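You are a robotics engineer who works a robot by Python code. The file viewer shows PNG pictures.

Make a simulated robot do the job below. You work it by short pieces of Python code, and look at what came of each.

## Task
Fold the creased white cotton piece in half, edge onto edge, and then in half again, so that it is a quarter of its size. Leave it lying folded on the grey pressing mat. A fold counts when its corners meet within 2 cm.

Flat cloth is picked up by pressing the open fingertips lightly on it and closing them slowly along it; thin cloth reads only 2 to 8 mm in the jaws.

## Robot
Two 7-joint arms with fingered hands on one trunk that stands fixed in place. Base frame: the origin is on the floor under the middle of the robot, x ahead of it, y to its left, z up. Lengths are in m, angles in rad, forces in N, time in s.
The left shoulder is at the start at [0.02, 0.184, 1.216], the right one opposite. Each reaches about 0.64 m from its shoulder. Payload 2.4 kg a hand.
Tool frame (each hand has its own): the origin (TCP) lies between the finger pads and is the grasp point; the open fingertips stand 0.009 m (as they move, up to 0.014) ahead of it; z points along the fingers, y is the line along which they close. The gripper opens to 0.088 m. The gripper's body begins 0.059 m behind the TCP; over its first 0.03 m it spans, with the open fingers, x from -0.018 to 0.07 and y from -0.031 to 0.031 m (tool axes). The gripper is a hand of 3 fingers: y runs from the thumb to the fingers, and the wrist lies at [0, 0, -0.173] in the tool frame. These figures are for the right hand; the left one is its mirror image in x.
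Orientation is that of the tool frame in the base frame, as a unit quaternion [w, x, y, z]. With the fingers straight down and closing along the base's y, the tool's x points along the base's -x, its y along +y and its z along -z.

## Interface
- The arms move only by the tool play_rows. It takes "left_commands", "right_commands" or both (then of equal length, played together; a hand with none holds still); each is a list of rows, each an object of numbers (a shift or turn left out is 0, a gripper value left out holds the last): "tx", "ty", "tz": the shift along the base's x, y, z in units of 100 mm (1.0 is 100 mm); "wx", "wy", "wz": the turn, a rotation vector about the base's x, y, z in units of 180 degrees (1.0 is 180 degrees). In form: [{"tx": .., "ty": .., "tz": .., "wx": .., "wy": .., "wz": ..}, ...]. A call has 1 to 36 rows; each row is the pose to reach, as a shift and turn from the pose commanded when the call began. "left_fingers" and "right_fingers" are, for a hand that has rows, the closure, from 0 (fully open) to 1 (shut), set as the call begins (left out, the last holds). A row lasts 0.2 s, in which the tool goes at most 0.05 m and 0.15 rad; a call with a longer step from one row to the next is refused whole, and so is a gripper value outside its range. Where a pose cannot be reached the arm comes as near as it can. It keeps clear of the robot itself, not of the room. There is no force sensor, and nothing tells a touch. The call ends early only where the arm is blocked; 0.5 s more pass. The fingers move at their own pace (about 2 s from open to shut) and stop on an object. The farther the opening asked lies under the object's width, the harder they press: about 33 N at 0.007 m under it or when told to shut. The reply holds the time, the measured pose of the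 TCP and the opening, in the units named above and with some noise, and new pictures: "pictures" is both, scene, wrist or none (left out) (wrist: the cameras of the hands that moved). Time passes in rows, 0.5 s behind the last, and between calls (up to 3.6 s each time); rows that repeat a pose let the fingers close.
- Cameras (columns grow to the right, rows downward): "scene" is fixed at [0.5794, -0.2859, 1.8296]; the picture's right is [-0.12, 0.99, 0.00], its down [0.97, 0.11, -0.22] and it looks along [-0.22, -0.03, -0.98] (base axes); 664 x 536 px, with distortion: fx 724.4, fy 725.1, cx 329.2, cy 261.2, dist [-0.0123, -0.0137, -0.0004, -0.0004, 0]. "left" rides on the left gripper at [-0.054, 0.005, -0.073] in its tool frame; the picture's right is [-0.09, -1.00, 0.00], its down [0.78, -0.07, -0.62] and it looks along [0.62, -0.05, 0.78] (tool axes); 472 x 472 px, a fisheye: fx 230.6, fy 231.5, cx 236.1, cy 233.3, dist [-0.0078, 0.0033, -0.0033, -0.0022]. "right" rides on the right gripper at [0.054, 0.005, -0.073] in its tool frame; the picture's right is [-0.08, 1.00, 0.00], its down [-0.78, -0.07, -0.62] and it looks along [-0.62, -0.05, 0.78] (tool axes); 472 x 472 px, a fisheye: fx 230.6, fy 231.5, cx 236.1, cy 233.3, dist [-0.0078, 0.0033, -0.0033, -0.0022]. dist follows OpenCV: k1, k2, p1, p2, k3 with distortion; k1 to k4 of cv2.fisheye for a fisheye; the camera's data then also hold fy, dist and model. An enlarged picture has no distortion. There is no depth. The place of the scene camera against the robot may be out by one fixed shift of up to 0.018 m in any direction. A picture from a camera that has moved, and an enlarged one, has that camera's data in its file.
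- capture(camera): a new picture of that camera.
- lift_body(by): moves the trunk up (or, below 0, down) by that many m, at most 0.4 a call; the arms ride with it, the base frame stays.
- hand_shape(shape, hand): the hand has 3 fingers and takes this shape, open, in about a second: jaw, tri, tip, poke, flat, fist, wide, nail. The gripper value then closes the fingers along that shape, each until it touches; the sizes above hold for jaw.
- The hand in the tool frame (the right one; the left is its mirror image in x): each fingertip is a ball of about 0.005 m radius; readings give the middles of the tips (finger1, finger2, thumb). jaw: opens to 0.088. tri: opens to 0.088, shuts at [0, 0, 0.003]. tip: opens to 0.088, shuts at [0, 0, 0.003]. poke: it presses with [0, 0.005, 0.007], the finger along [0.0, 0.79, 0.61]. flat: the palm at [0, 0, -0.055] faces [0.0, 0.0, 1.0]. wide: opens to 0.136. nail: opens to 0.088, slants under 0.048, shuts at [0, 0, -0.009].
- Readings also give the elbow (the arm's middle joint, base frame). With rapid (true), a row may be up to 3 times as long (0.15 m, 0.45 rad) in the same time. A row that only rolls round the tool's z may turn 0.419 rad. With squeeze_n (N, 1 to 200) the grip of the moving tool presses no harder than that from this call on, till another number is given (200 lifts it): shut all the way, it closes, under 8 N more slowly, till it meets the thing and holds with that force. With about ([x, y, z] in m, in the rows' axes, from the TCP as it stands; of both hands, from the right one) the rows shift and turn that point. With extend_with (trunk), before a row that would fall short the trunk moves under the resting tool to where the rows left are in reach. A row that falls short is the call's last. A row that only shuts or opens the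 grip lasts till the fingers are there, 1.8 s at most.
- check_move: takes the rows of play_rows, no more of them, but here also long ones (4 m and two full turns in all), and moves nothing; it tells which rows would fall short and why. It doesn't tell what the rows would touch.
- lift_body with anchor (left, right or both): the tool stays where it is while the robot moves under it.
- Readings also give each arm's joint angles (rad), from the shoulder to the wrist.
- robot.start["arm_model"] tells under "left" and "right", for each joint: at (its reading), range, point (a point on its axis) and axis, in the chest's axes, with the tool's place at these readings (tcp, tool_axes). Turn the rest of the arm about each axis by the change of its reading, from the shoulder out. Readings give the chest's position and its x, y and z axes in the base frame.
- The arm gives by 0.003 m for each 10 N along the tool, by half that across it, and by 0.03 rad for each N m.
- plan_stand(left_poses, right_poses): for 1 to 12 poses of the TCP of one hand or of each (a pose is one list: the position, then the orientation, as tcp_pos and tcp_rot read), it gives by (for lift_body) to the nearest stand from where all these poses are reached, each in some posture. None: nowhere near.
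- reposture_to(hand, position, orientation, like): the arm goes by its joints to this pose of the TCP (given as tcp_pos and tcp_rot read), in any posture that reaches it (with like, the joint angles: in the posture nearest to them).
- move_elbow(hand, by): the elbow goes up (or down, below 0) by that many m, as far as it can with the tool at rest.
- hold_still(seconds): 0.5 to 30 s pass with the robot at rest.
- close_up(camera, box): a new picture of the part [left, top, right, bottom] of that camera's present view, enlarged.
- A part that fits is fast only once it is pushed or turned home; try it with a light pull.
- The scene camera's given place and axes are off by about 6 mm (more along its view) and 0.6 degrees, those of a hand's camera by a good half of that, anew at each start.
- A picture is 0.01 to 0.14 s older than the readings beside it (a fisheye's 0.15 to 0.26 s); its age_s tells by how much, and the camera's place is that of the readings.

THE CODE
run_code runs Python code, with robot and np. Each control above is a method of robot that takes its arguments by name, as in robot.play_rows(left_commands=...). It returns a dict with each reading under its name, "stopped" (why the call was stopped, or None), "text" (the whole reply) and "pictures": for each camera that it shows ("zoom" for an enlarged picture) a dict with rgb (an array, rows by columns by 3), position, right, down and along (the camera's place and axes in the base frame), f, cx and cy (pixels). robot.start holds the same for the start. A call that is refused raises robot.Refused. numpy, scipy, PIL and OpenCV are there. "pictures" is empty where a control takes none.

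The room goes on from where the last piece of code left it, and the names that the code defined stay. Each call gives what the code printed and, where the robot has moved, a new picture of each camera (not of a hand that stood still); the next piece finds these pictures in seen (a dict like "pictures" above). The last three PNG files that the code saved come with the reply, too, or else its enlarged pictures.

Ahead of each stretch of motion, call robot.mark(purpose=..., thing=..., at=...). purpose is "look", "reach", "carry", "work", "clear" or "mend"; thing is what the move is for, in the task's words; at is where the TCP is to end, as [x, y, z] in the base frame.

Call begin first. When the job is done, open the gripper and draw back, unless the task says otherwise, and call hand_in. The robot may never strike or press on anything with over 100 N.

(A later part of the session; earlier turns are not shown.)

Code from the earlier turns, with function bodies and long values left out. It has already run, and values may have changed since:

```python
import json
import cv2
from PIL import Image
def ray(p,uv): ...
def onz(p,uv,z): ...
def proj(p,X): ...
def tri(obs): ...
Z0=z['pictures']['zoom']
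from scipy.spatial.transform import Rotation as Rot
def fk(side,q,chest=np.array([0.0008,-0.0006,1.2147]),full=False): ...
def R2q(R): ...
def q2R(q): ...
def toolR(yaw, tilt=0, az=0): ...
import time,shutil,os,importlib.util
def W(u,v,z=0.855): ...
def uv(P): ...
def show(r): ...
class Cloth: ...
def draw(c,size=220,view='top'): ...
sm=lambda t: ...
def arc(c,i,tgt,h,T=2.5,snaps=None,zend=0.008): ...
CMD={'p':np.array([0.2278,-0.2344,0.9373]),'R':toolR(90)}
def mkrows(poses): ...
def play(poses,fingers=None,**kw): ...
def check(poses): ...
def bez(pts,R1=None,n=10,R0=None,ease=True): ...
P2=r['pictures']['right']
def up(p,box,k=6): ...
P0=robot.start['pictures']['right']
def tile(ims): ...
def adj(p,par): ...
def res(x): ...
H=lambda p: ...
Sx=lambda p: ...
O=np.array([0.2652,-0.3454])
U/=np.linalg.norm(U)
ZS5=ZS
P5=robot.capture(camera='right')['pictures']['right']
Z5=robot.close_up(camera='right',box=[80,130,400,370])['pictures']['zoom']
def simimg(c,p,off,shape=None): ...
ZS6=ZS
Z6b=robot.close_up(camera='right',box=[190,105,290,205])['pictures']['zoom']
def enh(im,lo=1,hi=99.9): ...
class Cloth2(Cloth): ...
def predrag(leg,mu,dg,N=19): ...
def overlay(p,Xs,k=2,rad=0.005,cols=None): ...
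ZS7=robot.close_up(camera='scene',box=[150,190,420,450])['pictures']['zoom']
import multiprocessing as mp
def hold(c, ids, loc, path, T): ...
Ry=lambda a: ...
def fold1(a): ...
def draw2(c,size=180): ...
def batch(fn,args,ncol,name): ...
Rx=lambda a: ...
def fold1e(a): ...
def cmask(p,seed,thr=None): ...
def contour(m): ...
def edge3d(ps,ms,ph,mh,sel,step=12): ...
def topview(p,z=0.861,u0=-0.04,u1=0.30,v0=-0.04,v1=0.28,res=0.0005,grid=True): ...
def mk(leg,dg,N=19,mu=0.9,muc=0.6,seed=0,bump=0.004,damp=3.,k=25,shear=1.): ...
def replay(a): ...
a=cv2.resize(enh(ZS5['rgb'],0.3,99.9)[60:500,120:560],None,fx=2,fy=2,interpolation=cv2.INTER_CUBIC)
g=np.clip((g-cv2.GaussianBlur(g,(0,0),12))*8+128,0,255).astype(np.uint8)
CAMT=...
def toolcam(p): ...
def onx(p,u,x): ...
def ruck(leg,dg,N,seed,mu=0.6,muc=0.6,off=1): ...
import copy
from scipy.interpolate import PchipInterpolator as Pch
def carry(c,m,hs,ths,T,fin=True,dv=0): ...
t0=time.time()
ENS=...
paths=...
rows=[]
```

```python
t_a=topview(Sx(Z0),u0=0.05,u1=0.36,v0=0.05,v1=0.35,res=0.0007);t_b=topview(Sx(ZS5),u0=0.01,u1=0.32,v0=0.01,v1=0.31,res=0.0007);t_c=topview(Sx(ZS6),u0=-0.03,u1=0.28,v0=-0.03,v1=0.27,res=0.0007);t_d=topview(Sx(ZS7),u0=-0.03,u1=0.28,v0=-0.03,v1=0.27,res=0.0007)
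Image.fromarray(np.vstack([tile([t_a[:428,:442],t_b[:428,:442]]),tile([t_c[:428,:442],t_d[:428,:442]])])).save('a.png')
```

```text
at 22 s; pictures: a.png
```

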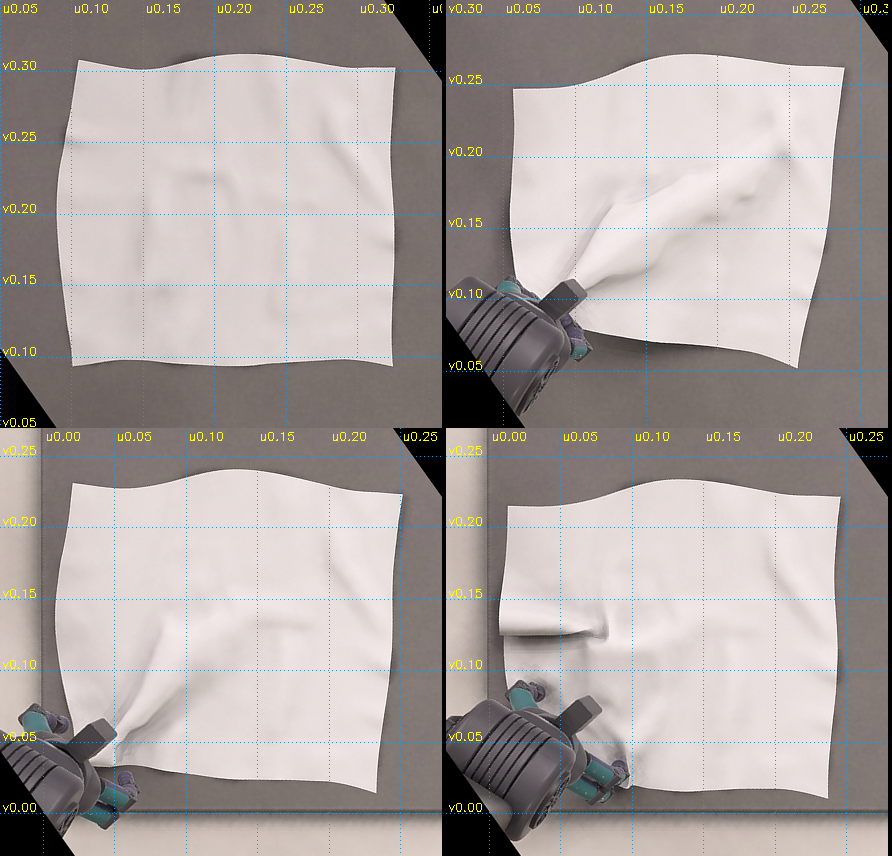

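```python
import pickle
def ruck(leg,dg,N,seed,mu=0.6,muc=0.6,off=0,k=10,shear=0.5):
    c=mk(leg,dg,N=N,seed=seed,mu=mu,muc=muc,bump=0.004,k=k,shear=shear);m=N//2+off;ix=lambda i,j:i*N+j
    w=np.exp(-((c.g[:,1]-c.g[m,1])/0.02)**2)*np.clip((c.g[:,0]-0.15)/0.07,0,1);c.x[:,2]+=0.004*w
    d=int(round(0.04/c.h));ids=[ix(N-1,m-d),ix(N-1,m+d),ix(N-1,m)];p0=c.x[ids].copy();p1=p0+[[0,0.012,0],[0,-0.012,0],[0,0,0.022]]
    c.run(0.6,ids,lambda t:p0+(p1-p0)*sm(t));c.run(0.2);return c,m
ENS=[ruck(leg,dg,N,sd,mu=mu,muc=muc) for sd,(leg,dg,N,mu,muc) in enumerate([(0.010,0,15,.6,.6),(0.010,1,17,.8,.5),(0.009,2,15,.6,.6),(0.011,2,19,.8,.8),(0.012,1,15,.6,.4),(0.009,2,17,.9,.5)])]
def worker(w,dur):
    rg=np.random.default_rng(100+w);t0=time.time()
    with open(f'search{w}.txt','w') as f:
        while time.time()-t0<dur:
            hs=[rg.uniform(.02,.075),rg.uniform(.015,.075),rg.uniform(.015,.07),rg.uniform(.015,.05)];th=rg.uniform(60,125);ths=[rg.uniform(55,th),th,th,(th+85)/2];T=rg.uniform(0.9,2.2)
            k=int(rg.integers(len(ENS)));c,m=ENS[k];c=copy.deepcopy(c)
            try:e=carry(c,m,hs,ths,T)
            except Exception: continue
            f.write(json.dumps(hs+[ths[0],th,T,k]+e)+'\n');f.flush()
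    os._exit(0)
PR=[mp.get_context('fork').Process(target=worker,args=(w,1200),daemon=True) for w in(0,1)]
for p in PR:p.start()
Image.fromarray(tile([draw2(c,200) for c,m in ENS])).save('a.png')
time.sleep(120);print([len(open(f'search{w}.txt').readlines()) for w in(0,1)])
```

```text
[47, 48]
at 22 s; pictures: a.png
```

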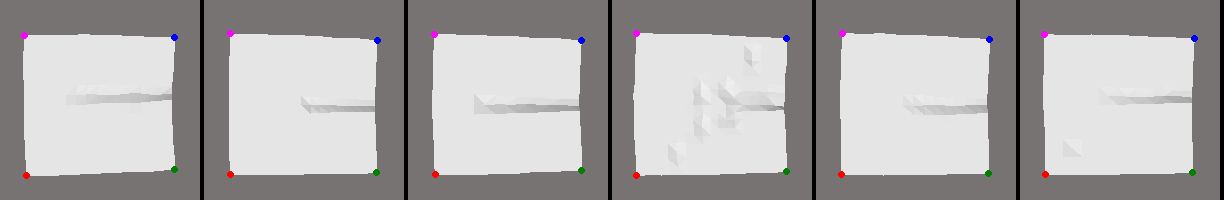

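```python
time.sleep(240);print([len(open(f'search{w}.txt').readlines()) for w in(0,1)])
```

```text
[150, 150]
at 22 s; pictures: none, as the robot has not moved
```

```python
time.sleep(280);print([len(open(f'search{w}.txt').readlines()) for w in(0,1)])
```

```text
[270, 263]
at 22 s; pictures: none, as the robot has not moved
```

```python
time.sleep(280)
def summ():
    Dd=np.array([json.loads(l) for w in(0,1) for l in open(f'search{w}.txt') if l.endswith('\n')]);ok=(Dd[:,-2:]<0.02);sc=ok.mean(1)
    print(len(Dd),'both',ok.all(1).mean().round(2),'by cloth',[ok[Dd[:,7]==k].all(1).mean().round(2) for k in range(6)])
    for j,nm in enumerate(['h10','h25','h50','h75','th10','th','T']):
        q=np.quantile(Dd[:,j],[0,.2,.4,.6,.8,1]);print(nm,[(round((q[i]+q[i+1])/2,3).item(),sc[(Dd[:,j]>=q[i])&(Dd[:,j]<=q[i+1])].mean().round(2).item()) for i in range(5)])
    return Dd,sc
Dd,sc=summ()
```

```text
766 both 0.01 by cloth [np.float64(0.0), np.float64(0.0), np.float64(0.0), np.float64(0.09), np.float64(0.0), np.float64(0.0)]
h10 [(0.026, 0.27), (0.037, 0.24), (0.048, 0.28), (0.058, 0.21), (0.069, 0.19)]
h25 [(0.021, 0.26), (0.033, 0.24), (0.045, 0.27), (0.058, 0.22), (0.069, 0.2)]
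h50 [(0.021, 0.27), (0.032, 0.24), (0.043, 0.26), (0.055, 0.22), (0.065, 0.2)]
h75 [(0.018, 0.26), (0.024, 0.24), (0.031, 0.22), (0.039, 0.22), (0.046, 0.25)]
th10 [(57.496, 0.24), (62.761, 0.2), (70.159, 0.24), (80.326, 0.26), (104.435, 0.25)]
th [(66.83, 0.23), (79.62, 0.22), (92.133, 0.23), (104.385, 0.26), (117.556, 0.26)]
T [(1.031, 0.22), (1.286, 0.23), (1.567, 0.24), (1.843, 0.23), (2.079, 0.27)]
at 22 s; pictures: none, as the robot has not moved
```

```python
for p in PR:p.terminate()
def pcarry(c,i,tgt,h,T=1.6,zend=0.01,dv=0,snap=None):
    p0=c.x[i].copy();p1=np.r_[tgt,zend];tt=np.linspace(0,1,201);an=np.pi*(0.2*tt+0.8*sm(tt));w=(1-np.cos(an))/2
    PP=p0+(p1-p0)*w[:,None];PP[:,2]+=h*np.sin(an);PP[:,1]+=dv*np.sin(an)
    def f(t):
        k=min(int(t*200),199);a=t*200-k;return (PP[k]*(1-a)+PP[k+1]*a)[None]
    c.run(T,[i],f);c.run(0.35)
def cerr(c):
    N=c.N;return [int(1000*np.linalg.norm(c.x[(N-1)*N+j,:2]-c.x[j,:2])) for j in(0,N-1)]
t0=time.time();rows=[]
for nm,(jf,h1,h2) in {'corner low':(0,.025,.03),'corner high':(0,.07,.04),'quarter':(.25,.035,.03)}.items():
    es=[];i1=[];i2=[]
    for c,m in ENS:
        c=copy.deepcopy(c);N=c.N;j=int(round(jf*(N-1)))
        pcarry(c,(N-1)*N+j,c.x[j,:2].copy(),h1);i1.append(draw2(c,170));e1=cerr(c)
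        pcarry(c,N*N-1,c.x[N-1,:2].copy(),h2);i2.append(draw2(c,170));es.append((e1,cerr(c)))
    print(nm,es);rows+=[tile(i1),tile(i2)]
Image.fromarray(np.vstack(rows)).save('a.png');print(time.time()-t0)
```

```text
corner low [([31, 95], [21, 9]), ([20, 145], [1, 8]), ([32, 116], [33, 43]), ([11, 43], [0, 1]), ([32, 32], [33, 32]), ([10, 138], [11, 31])]
corner high [([26, 111], [19, 8]), ([0, 194], [2, 8]), ([21, 106], [1, 1]), ([1, 171], [1, 2]), ([32, 200], [33, 32]), ([1, 180], [37, 6])]
quarter [([54, 72], [58, 31]), ([5, 105], [28, 11]), ([68, 141], [72, 34]), ([16, 73], [0, 3]), ([32, 160], [41, 17]), ([77, 139], [77, 0])]
68.16830134391785
at 22 s; pictures: a.png
```

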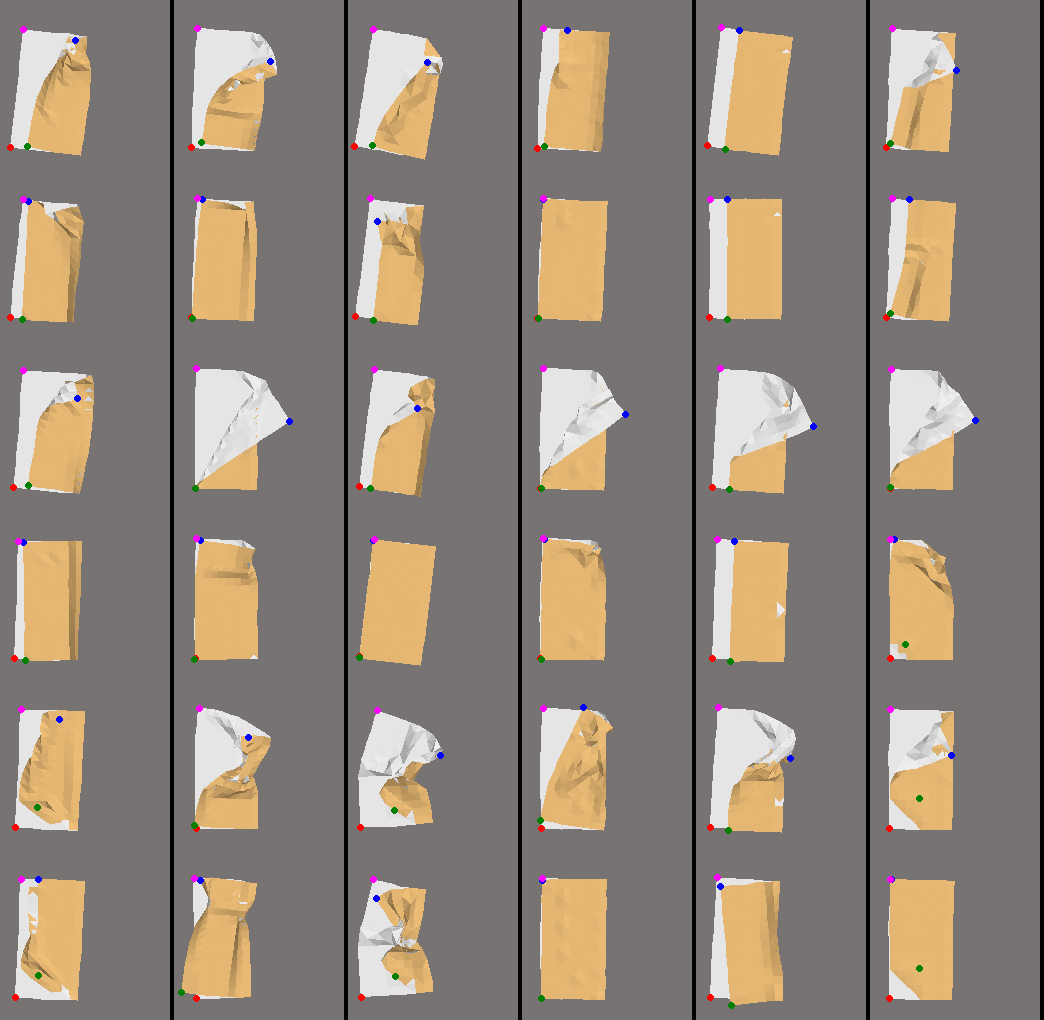

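```python
FL=[mk(leg,dg,N=N,seed=sd,mu=mu,muc=muc,bump=0.003,k=10,shear=.5) for sd,(leg,dg,N,mu,muc) in enumerate([(0.010,0,19,.7,.6),(0.010,1,19,.8,.5),(0.009,2,23,.7,.6),(0.012,2,19,.8,.8)])]
def cornerfold(c,typ,pitch,zend,short,h=0.075,snap=None):
    N=c.N;L=0.225
    pts={'Z':[(L-.012,0.0),(L-.022,.036),(L,.036)],'X':[(L-.03,0.0),(L-.01,.036),(L,.024)]}[typ];ids=[c.near(p) for p in pts]
    p0=c.x[ids].copy();ax=np.array([0,1.,0]) if typ=='Z' else np.array([.6,.8,0]);s_=p0@ax;mid=(s_[0]+s_[1:].mean())/2
    p1=p0+np.outer(mid+np.array([-.005,.005,.005])-s_,ax);s0=(p1[0]+p1[1:].mean(0))/2
    c.x[:,2]+=0.003*np.exp(-((c.g@ax[:2]-mid)/0.01)**2-(np.linalg.norm(c.g-s0[:2],axis=1)/0.03)**2)
    c.run(0.5,ids,lambda t:p0+(p1-p0)*sm(t));loc=p1-s0;g0=c.g[ids[0]]/2+c.g[ids[1:]].mean(0)/2
    s1=np.array([c.x[0,0]+L-g0[0]+short,c.x[0,1]+g0[1],zend])
    tt=np.linspace(0,1,201);an=np.pi*(0.2*tt+0.8*sm(tt));w=(1-np.cos(an))/2;PP=s0+(s1-s0)*w[:,None];PP[:,2]+=h*np.sin(an)
    PQ=np.array([p+loc@Ry(-pitch*a).T for p,a in zip(PP,w)])
    def f(t):
        k=min(int(t*200),199);a=t*200-k;return PQ[k]*(1-a)+PQ[k+1]*a
    c.run(1.7,ids,f);c.run(0.15,ids,lambda t:PQ[-1]);i1=draw2(c,140);side=c.x[np.arange(N)*N];fx=side[:,0].max()-c.x[0,0];c.run(0.5)
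    return np.hstack([i1,draw2(c,140)]),((c.x[(N-1)*N,:2]-c.x[0,:2])*1000).round().astype(int).tolist()+[int(fx*1000)]
t0=time.time();rows=[]
for a in [('Z',0,.015,.01),('Z',30,.015,.01),('Z',55,.015,.01),('Z',30,.03,.015),('X',0,.015,.01),('X',30,.015,.01),('X',30,.03,.015)]:
    R_=[cornerfold(copy.deepcopy(c),*a) for c in FL];print(a,[r_[1] for r_ in R_]);rows.append(tile([r_[0] for r_ in R_]))
Image.fromarray(np.vstack(rows)).save('a.png');print(time.time()-t0)
```

```text
('Z', 0, 0.015, 0.01) [[37, 5, 100], [22, -10, 99], [42, 7, 102], [53, -1, 88]]
('Z', 30, 0.015, 0.01) [[7, 4, 100], [-4, -16, 99], [16, 9, 103], [27, -7, 101]]
('Z', 55, 0.015, 0.01) [[51, 21, 113], [22, -14, 100], [7, 15, 110], [14, -22, 101]]
('Z', 30, 0.03, 0.015) [[25, 5, 101], [13, -18, 99], [8, 1, 102], [23, -34, 88]]
('X', 0, 0.015, 0.01) [[27, 9, 113], [35, -14, 111], [39, 23, 99], [42, 20, 113]]
('X', 30, 0.015, 0.01) [[32, 2, 88], [50, -10, 99], [-3, 1, 102], [17, -6, 113]]
('X', 30, 0.03, 0.015) [[37, 14, 113], [-6, -18, 100], [-4, 4, 102], [51, 5, 113]]
50.417579889297485
at 22 s; pictures: a.png
```

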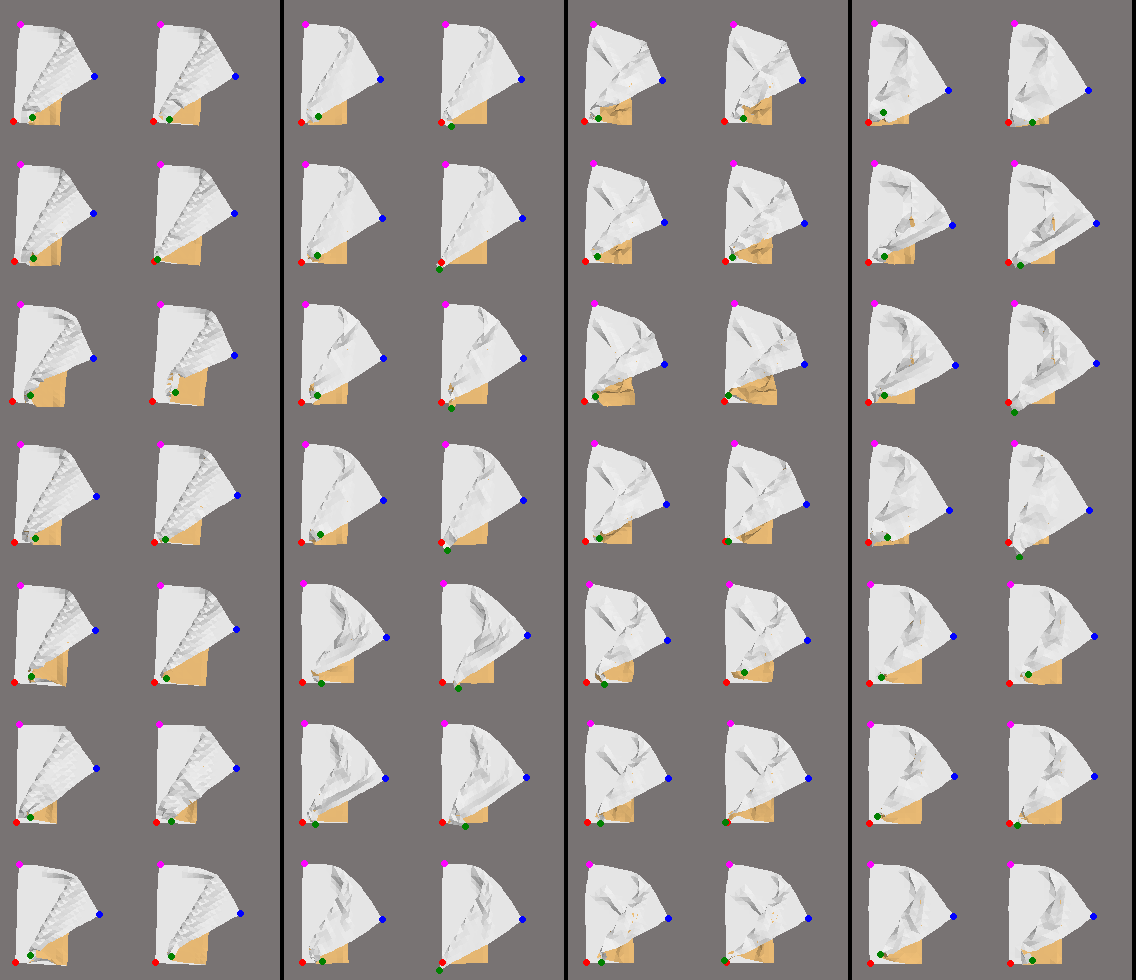

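```python
p0=CMD['p'].copy();R0=CMD['R']
ps=[(p0+d,R0) for d in np.array([[-.003,0,.0003],[-.007,0,.0005],[-.009,0,.002],[-.009,-.001,.012],[-.006,-.004,.028],[-.002,-.009,.040],[0,-.012,.044]])]
robot.mark(purpose='mend',thing='smooth the corner of the white cotton piece',at=list(ps[-1][0]))
r=play(ps,pictures='both')
P8=robot.capture(camera='right')['pictures']['right'];ZS8=robot.close_up(camera='scene',box=[150,190,420,450])['pictures']['zoom']
Z8=robot.close_up(camera='right',box=[80,60,400,360])['pictures']['zoom']
Image.fromarray(tile([topview(Sx(ZS8)),topview(H(P8))])).save('a.png');Image.fromarray(cv2.resize(Z8['rgb'],None,fx=1.7,fy=1.7,interpolation=cv2.INTER_CUBIC)).save('b.png')
```

```text
t 23.6 stop None pos [0.3451, -0.3599, 0.9145] rot [0.0, -0.001, 1.0, 0.0] open 0.0546
 tips [[0.0078, 0.032, 0.0035], [-0.0077, 0.032, 0.0041], [0.0002, -0.0326, 0.0029]] q [2.491, 0.466, -0.234, 1.524, -0.272, -0.88, -1.873] elbow [0.169, -0.2968, 1.2105] chest [-0.0, -0.0004, 1.0558]
 err mm [-0.9 -0.9  0.8] deg [0.   0.   0.11]
at 24 s; pictures: scene, right, a.png, b.png
```

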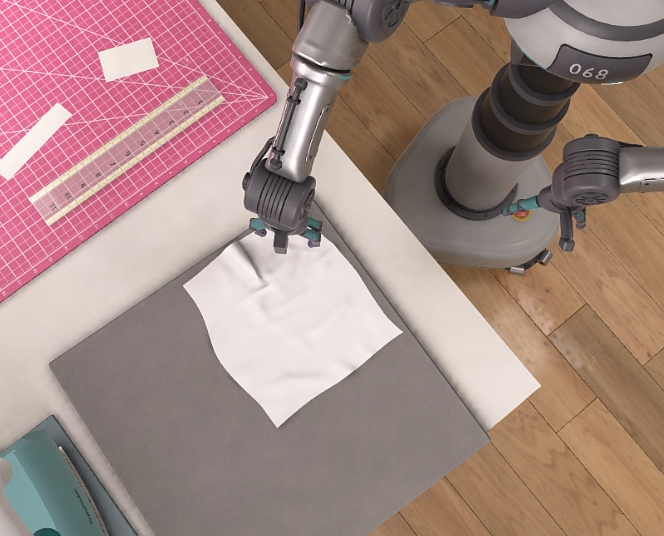

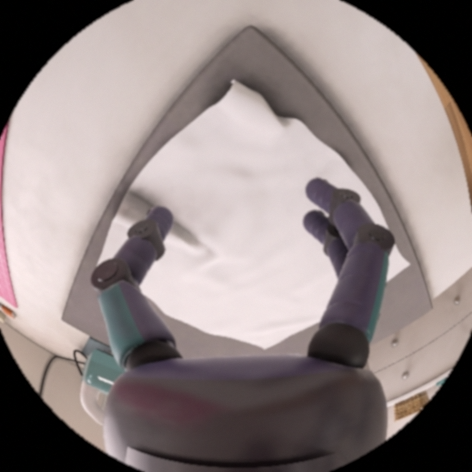

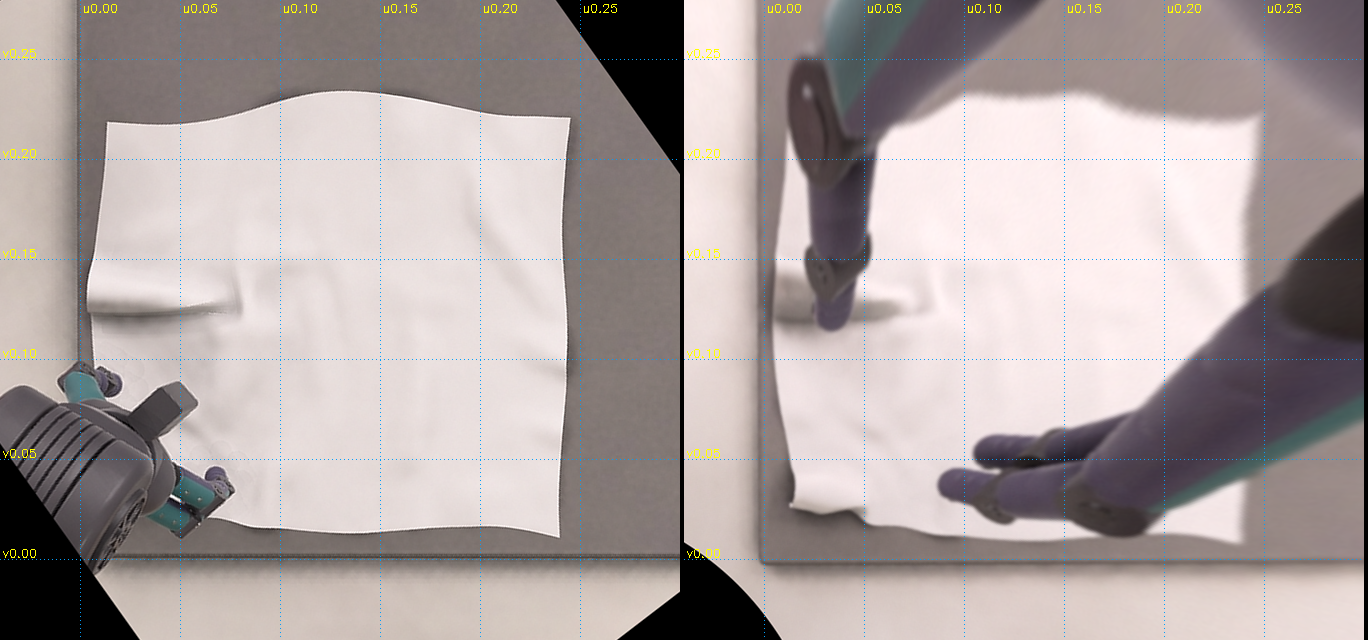

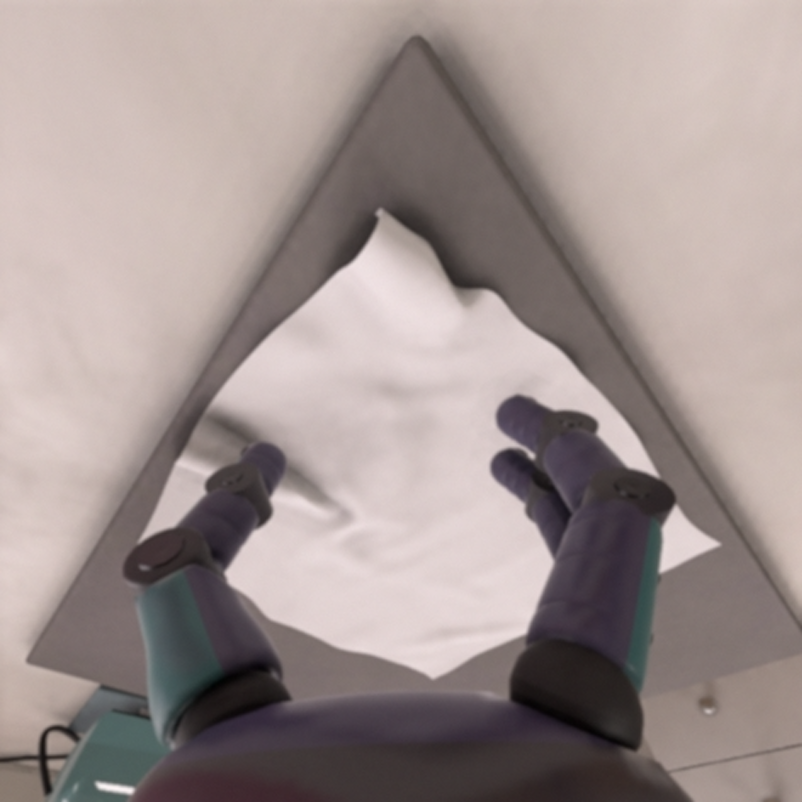

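```python
AU=np.degrees(np.arctan2(U[1],U[0]));AV=AU-90
Rg=toolR(AU,42,AU)
tg=W(-0.006,0.133,0.887)
ps=bez([CMD['p'],W(0.01,0.11,0.925),W(-0.02,0.133,0.915),tg],Rg,n=11)
def tipsat(p,R,half): return np.array(p)+np.array([[.008,half,.003],[-.008,half,.003],[0,-half,.003]])@R.T
for p,R in ps[::2]: t_=tipsat(p,R,0.022);print(np.c_[uv(t_),t_[:,2]].round(3).tolist())
check(ps)
robot.mark(purpose='reach',thing='middle of the near right edge of the white cotton piece',at=list(tg))
r=play(ps,fingers=0.63,pictures='both')
P9=robot.capture(camera='right')['pictures']['right'];ZS9=robot.close_up(camera='scene',box=[170,195,320,315])['pictures']['zoom']
Z9=robot.close_up(camera='right',box=[130,130,350,350])['pictures']['zoom']
```

```text
[[0.054, 0.051, 0.913], [0.065, 0.062, 0.913], [0.028, 0.088, 0.912]]
[[0.038, 0.072, 0.918], [0.047, 0.085, 0.919], [0.008, 0.105, 0.912]]
[[0.022, 0.094, 0.92], [0.029, 0.109, 0.921], [-0.012, 0.121, 0.907]]
[[0.011, 0.112, 0.916], [0.015, 0.127, 0.917], [-0.024, 0.131, 0.896]]
[[0.009, 0.121, 0.908], [0.011, 0.137, 0.908], [-0.025, 0.134, 0.882]]
[[0.012, 0.125, 0.899], [0.012, 0.141, 0.899], [-0.02, 0.133, 0.87]]
every row is in reach
right fingertips at the last pose, as now bent (base frame): [[0.363, -0.424, 0.905], [0.373, -0.436, 0.905], [0.332, -0.463, 0.862]]
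t 26.3 stop None pos [0.3511, -0.4481, 0.8861] rot [0.143, 0.38, 0.853, 0.327] open 0.0317
 tips [[0.008, 0.0216, 0.0043], [-0.0076, 0.0206, 0.0042], [0.0003, -0.022, 0.0027]] q [2.4, 1.121, -0.127, 1.082, 0.131, -1.021, -1.785] elbow [0.1045, -0.3998, 1.1134] chest [-0.0, -0.0005, 1.0558]
 err mm [ 1.  -0.1 -0.9] deg [ 0.08  0.3  -0.13]
at 26 s; pictures: scene, right, 101_zoom.png, 102_zoom.png
```

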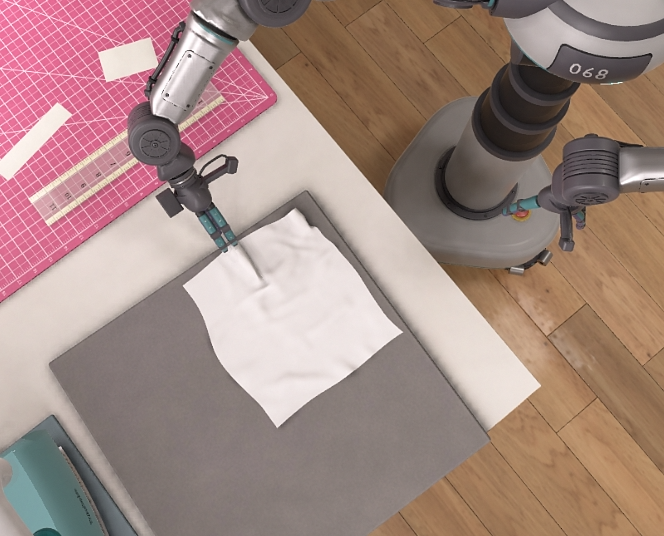

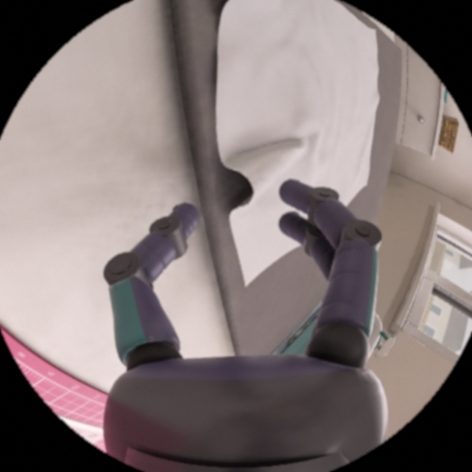

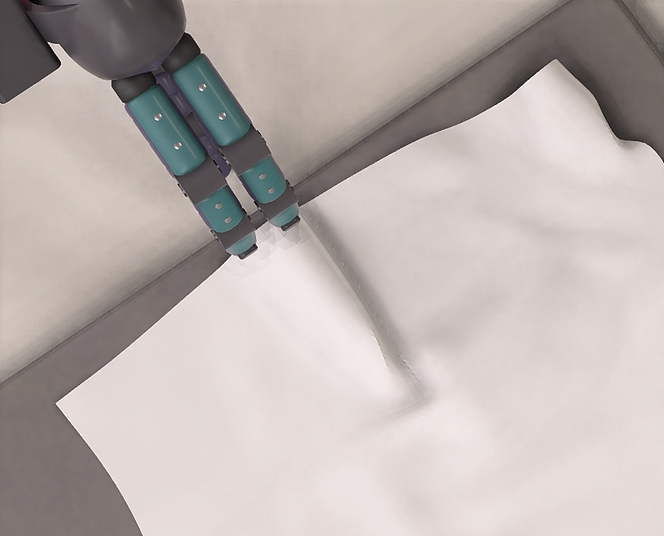

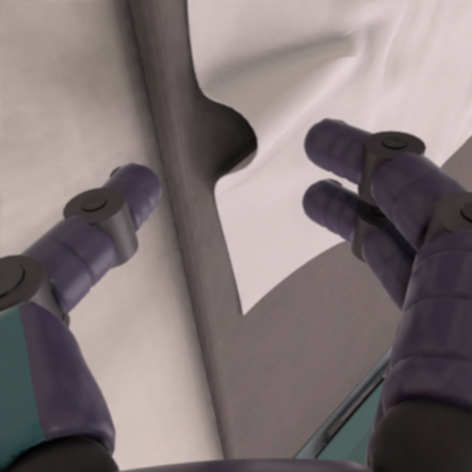

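```python
def onu(p,u_,uval):
    d=ray(p,u_);n=np.r_[U,0];t=(uval+O@U-p['position']@n)/(d@n);return p['position']+d*t[:,None]
def UVZ(X): X=np.atleast_2d(X);return np.c_[uv(X),X[:,2]]
pts=[(191,55),(199,85),(210,99),(232,107),(248,122),(257,143),(250,160),(232,172),(217,180),(214,195),(222,230),(243,314)]
for uval in(0.006,0.009):print(UVZ(onu(H(Z9),pts,uval)).round(4).tolist())
print('apex',UVZ(tri([(H(Z9),(256,138)),(H(Z8),(176/1.7,462/1.7))])[0]),tri([(H(Z9),(256,138)),(H(Z8),(176/1.7,462/1.7))])[1])
X,e=tri([(H(Z9),(243,315)),(Sx(ZS9),(56,404))]);print('D',UVZ(X),e)
X,e=tri([(H(Z8),(379/1.7,208/1.7)),(Sx(ZS9),(556,59))]);print('A',UVZ(X),e)
Z9b=robot.close_up(camera='right',box=[195,140,275,220])['pictures']['zoom']
ZS9f=robot.close_up(camera='scene',box=[150,190,420,450])['pictures']['zoom']
Image.fromarray(tile([topview(Sx(ZS9f)),Z9b['rgb']])).save('a.png')
```

```text
[[0.006, 0.1093, 0.8621], [0.006, 0.1163, 0.8636], [0.006, 0.1189, 0.8673], [0.006, 0.1189, 0.8753], [0.006, 0.1212, 0.8804], [0.006, 0.1256, 0.883], [0.006, 0.1312, 0.8803], [0.006, 0.1376, 0.873], [0.006, 0.1431, 0.866], [0.006, 0.1494, 0.8636], [0.006, 0.1621, 0.8653], [0.006, 0.1982, 0.8713]]
[[0.009, 0.1108, 0.8579], [0.009, 0.1181, 0.8595], [0.009, 0.1209, 0.8634], [0.009, 0.1209, 0.8718], [0.009, 0.1233, 0.8772], [0.009, 0.128, 0.8799], [0.009, 0.1338, 0.877], [0.009, 0.1406, 0.8693], [0.009, 0.1463, 0.862], [0.009, 0.153, 0.8595], [0.009, 0.1663, 0.8613], [0.009, 0.2042, 0.8675]]
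apex [[0.00722236 0.12629737 0.88298936]] [np.float64(0.0016635037781922725), np.float64(0.0016635037781923408)]
D [[0.01453639 0.21815437 0.85987956]] [np.float64(0.0009545703825676773), np.float64(0.0009545703825675578)]
A [[0.01230446 0.02757987 0.85790754]] [np.float64(0.0012069087827364545), np.float64(0.001206908782736448)]
at 26 s; pictures: a.png
```

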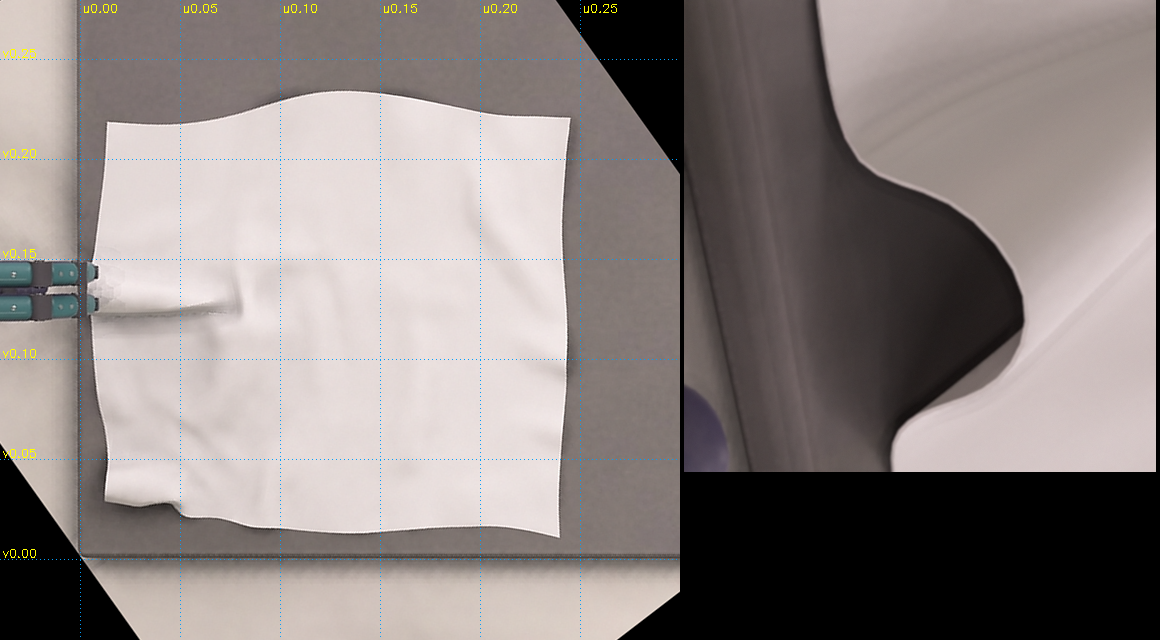

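```python
tg=W(0.024,0.129,0.8862)
robot.mark(purpose='reach',thing='middle of the near right edge of the white cotton piece',at=list(tg))
r=play(bez([CMD['p'],W(0.005,0.129,0.8862),tg],n=4),pictures='wrist')
Za=robot.close_up(camera='right',box=[130,130,350,350])['pictures']['zoom']
robot.mark(purpose='work',thing='pinch the edge of the white cotton piece',at=list(tg))
r=play([(tg,CMD['R'])]*4,fingers=1.0,squeeze_n=12,pictures='both')
Zb=robot.close_up(camera='right',box=[130,130,350,350])['pictures']['zoom']
ZS=robot.close_up(camera='scene',box=[170,195,320,315])['pictures']['zoom']
```

```text
t 27.6 stop None pos [0.3682, -0.4239, 0.8869] rot [0.143, 0.379, 0.853, 0.329] open 0.0317
 tips [[0.008, 0.0216, 0.0043], [-0.0076, 0.0206, 0.0042], [0.0003, -0.022, 0.0027]] q [2.365, 1.068, -0.079, 1.147, 0.152, -0.939, -1.752] elbow [0.118, -0.3947, 1.117] chest [-0.0001, -0.0005, 1.0558]
 err mm [-1.4  0.9  0.7] deg [0.26 0.18 0.  ]
t 29.7 stop None pos [0.3682, -0.4239, 0.8872] rot [0.144, 0.379, 0.853, 0.328] open 0.0005
 tips [[0.0089, 0.0017, 0.0049], [-0.0074, 0.0017, 0.0054], [0.0004, 0.0002, 0.0035]] q [2.365, 1.068, -0.079, 1.147, 0.152, -0.939, -1.752] elbow [0.118, -0.3947, 1.117] chest [-0.0001, -0.0004, 1.0558]
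 err mm [-1.4  0.9  1. ] deg [ 0.12  0.12 -0.05]
at 30 s; pictures: scene, right, 107_zoom.png, 109_zoom.png, 110_zoom.png
```

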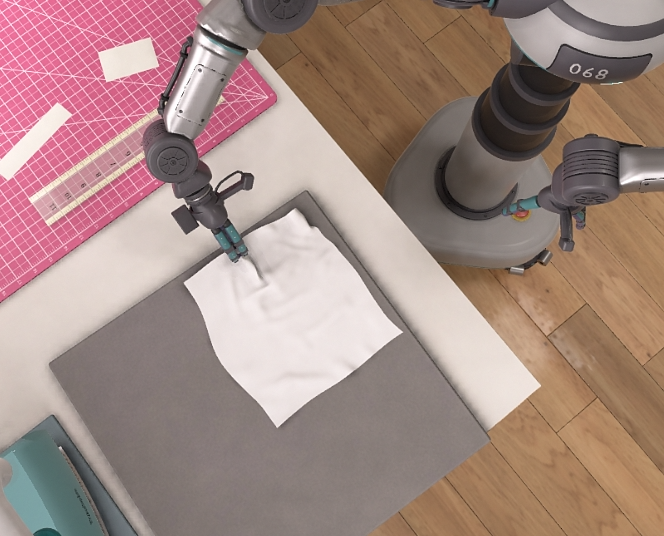

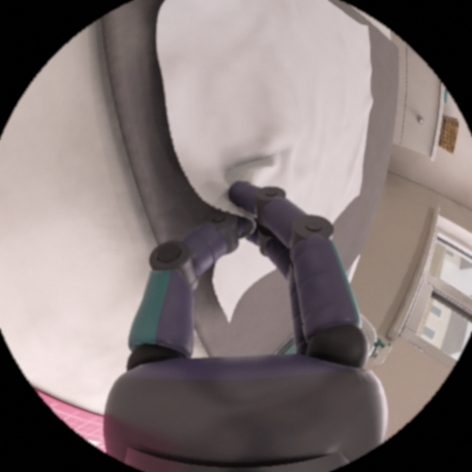

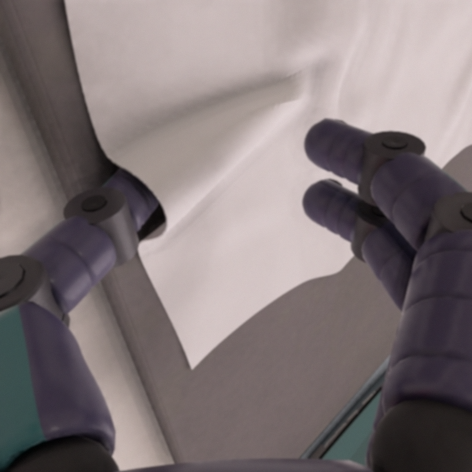

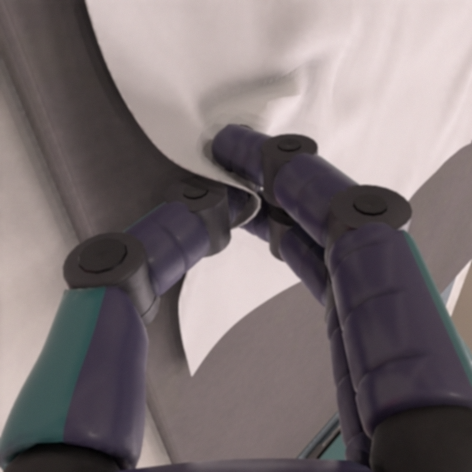

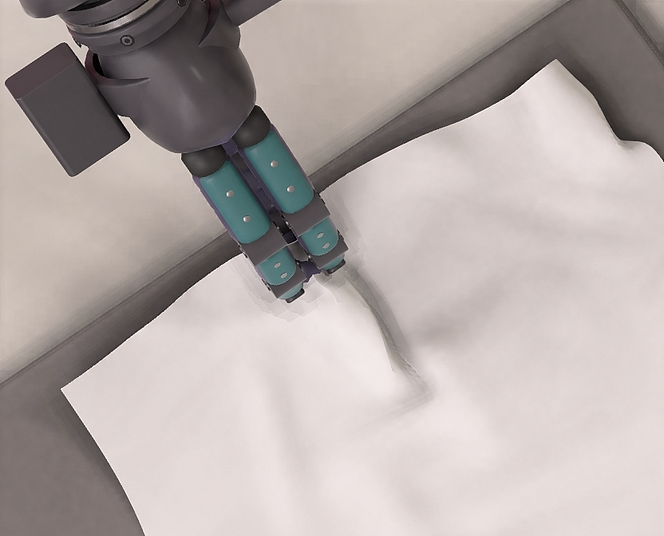

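```python
def handR(tu,tv,yaw=None):
    # closing line along u; fingers lean tu deg toward +u (about v), then tv deg toward +v (about u)
    R=toolR(AU if yaw is None else yaw,tu,AU);ax=np.array([np.sin(np.radians(AV)),-np.cos(np.radians(AV)),0])
    return Rot.from_rotvec(ax*np.radians(tv)).as_matrix()@R
def spl(keys,n,ease=0.6):
    # keys: rows (s,u,v,z,tu,tv[,yaw]) -> n poses
    K=np.array(keys,float);f=Pch(K[:,0],K[:,1:]);out=[]
    for i in range(1,n+1):
        t=i/n;t=(1-ease)*t+ease*sm(t);a=f(t);out.append((W(*a[:3]),handR(a[3],a[4],a[5] if len(a)>5 else None)))
    return out
ps=spl([(0,.024,.129,.8862,42,0),(.35,.036,.128,.901,18,2),(.7,.066,.126,.905,-8,7),(1,.10,.124,.902,-20,13)],12,0.4)
check(ps)
robot.mark(purpose='work',thing='first fold of the white cotton piece',at=list(ps[-1][0]))
r=play(ps,pictures='both')
ZS10=robot.close_up(camera='scene',box=[150,190,420,450])['pictures']['zoom']
Z10=robot.close_up(camera='right',box=[60,40,420,370])['pictures']['zoom']
```

```text
every row is in reach
right fingertips at the last pose, as now bent (base frame): [[0.416, -0.365, 0.895], [0.427, -0.376, 0.899], [0.421, -0.371, 0.899]]
t 34.3 stop None pos [0.421, -0.3685, 0.9012] rot [0.032, 0.414, 0.887, -0.202] open 0.0005
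 tips [[0.0083, 0.0024, 0.0046], [-0.0074, 0.0017, 0.0054], [0.0003, 0.0018, 0.002]] q [1.995, 0.108, -0.424, 0.916, -0.079, -1.105, -0.941] elbow [0.245, -0.2196, 1.1328] chest [-0.0001, -0.0004, 1.0558]
 err mm [-1.6  1.6 -0.8] deg [ 0.1  -0.03  0.06]
at 35 s; pictures: scene, right, 114_zoom.png, 115_zoom.png
```

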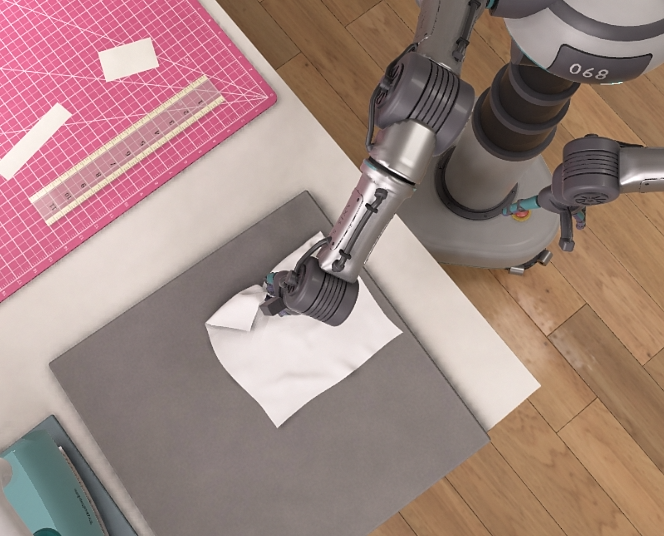

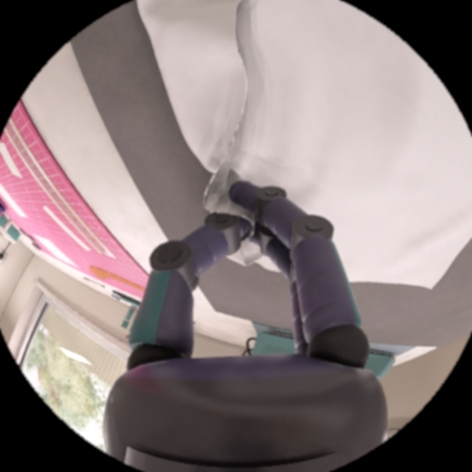

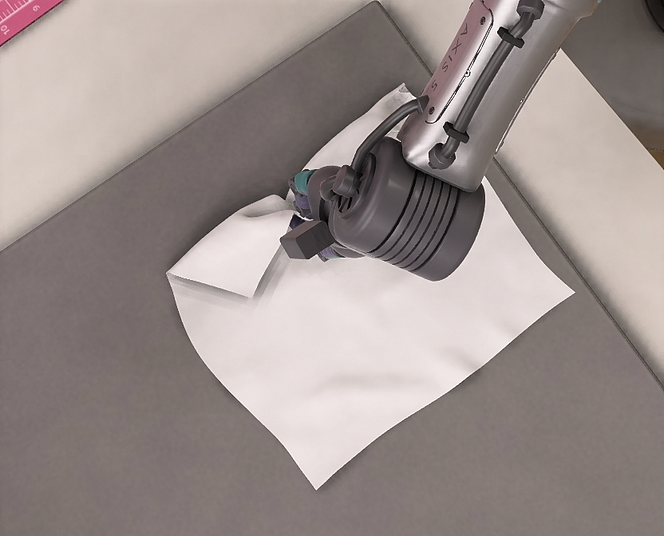

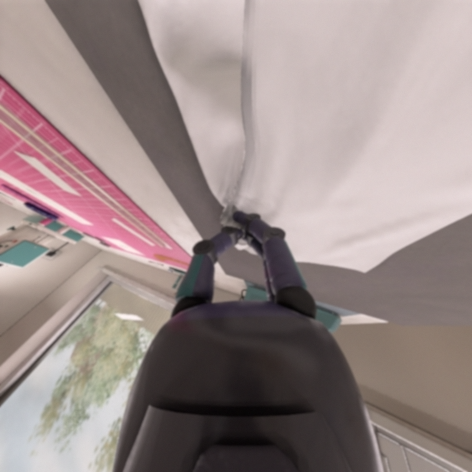

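```python
P10=robot.capture(camera='right')['pictures']['right']
Image.fromarray(tile([topview(Sx(ZS10)),topview(H(P10),z=0.868)])).save('a.png')
Image.fromarray(up(P10,(110,0,350,280),3)).save('b.png')
ZS=robot.close_up(camera='scene',box=[260,210,370,300])['pictures']['zoom'];Image.fromarray(ZS['rgb']).save('c.png')
```

```text
at 35 s; pictures: a.png, b.png, c.png
```

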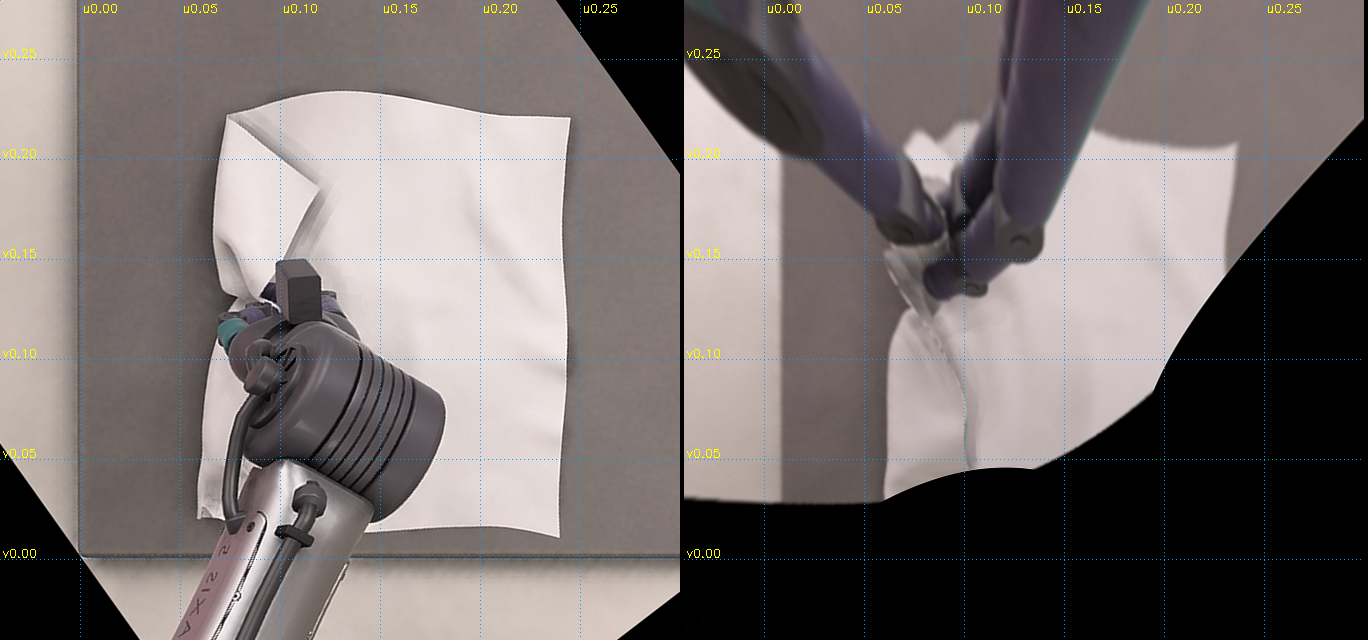

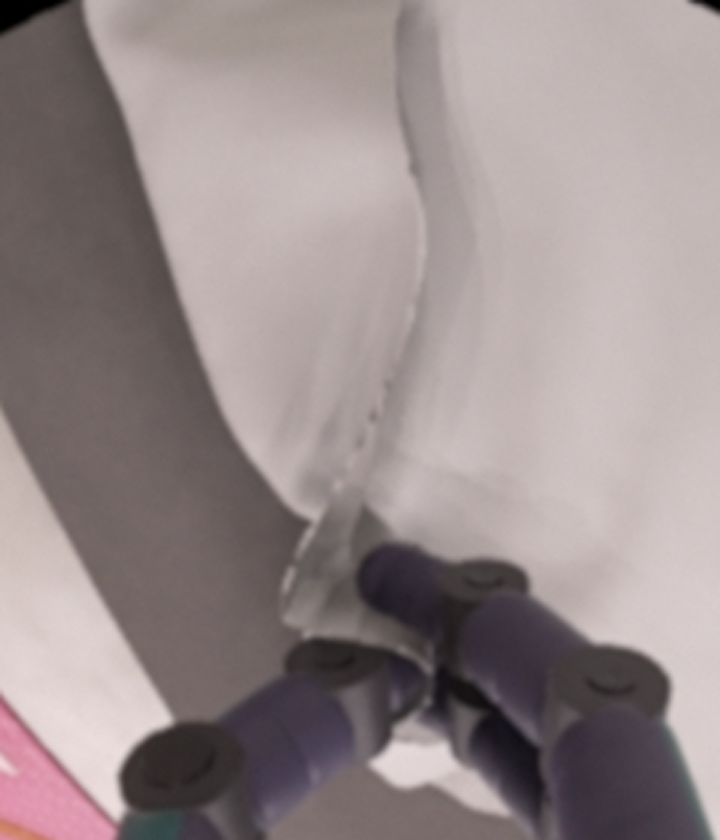

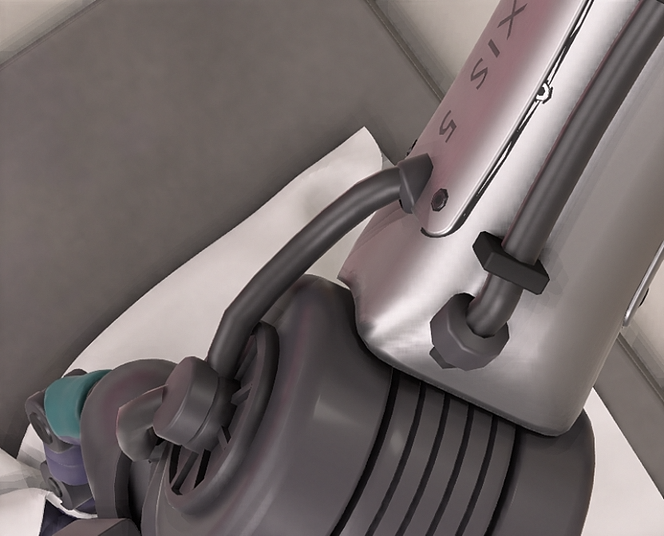

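```python
ps=spl([(0,.10,.124,.902,-20,13),(.5,.15,.124,.895,-14,19),(1,.195,.124,.891,-8,24)],8,0.5)
check(ps)
robot.mark(purpose='work',thing='first fold of the white cotton piece',at=list(ps[-1][0]))
r=play(ps,pictures='both')
def look(tag='',zc=0.865):
    global ZSn,Pn
    ZSn=robot.close_up(camera='scene',box=[150,190,420,450])['pictures']['zoom'];Pn=robot.capture(camera='right')['pictures']['right']
    Image.fromarray(tile([topview(Sx(ZSn),z=zc),topview(H(Pn),z=zc)])).save('a.png')
    Image.fromarray(tile([ZSn['rgb'],up(Pn,(60,0,420,360),2)])).save('b.png')
look()
```

```text
every row is in reach
right fingertips at the last pose, as now bent (base frame): [[0.489, -0.301, 0.883], [0.498, -0.312, 0.89], [0.493, -0.306, 0.889]]
t 37.0 stop None pos [0.4911, -0.3068, 0.8909] rot [0.16, 0.411, 0.886, -0.147] open 0.0005
 tips [[0.0083, 0.0024, 0.0046], [-0.008, 0.002, 0.0043], [0.0003, 0.0018, 0.002]] q [1.902, -0.014, -0.377, 0.777, -0.033, -0.941, -0.764] elbow [0.2524, -0.1897, 1.111] chest [0.0001, -0.0004, 1.0558]
 err mm [-1.8 -0.5 -0.1] deg [ 0.07  0.18 -0.3 ]
at 37 s; pictures: scene, right, a.png, b.png
```

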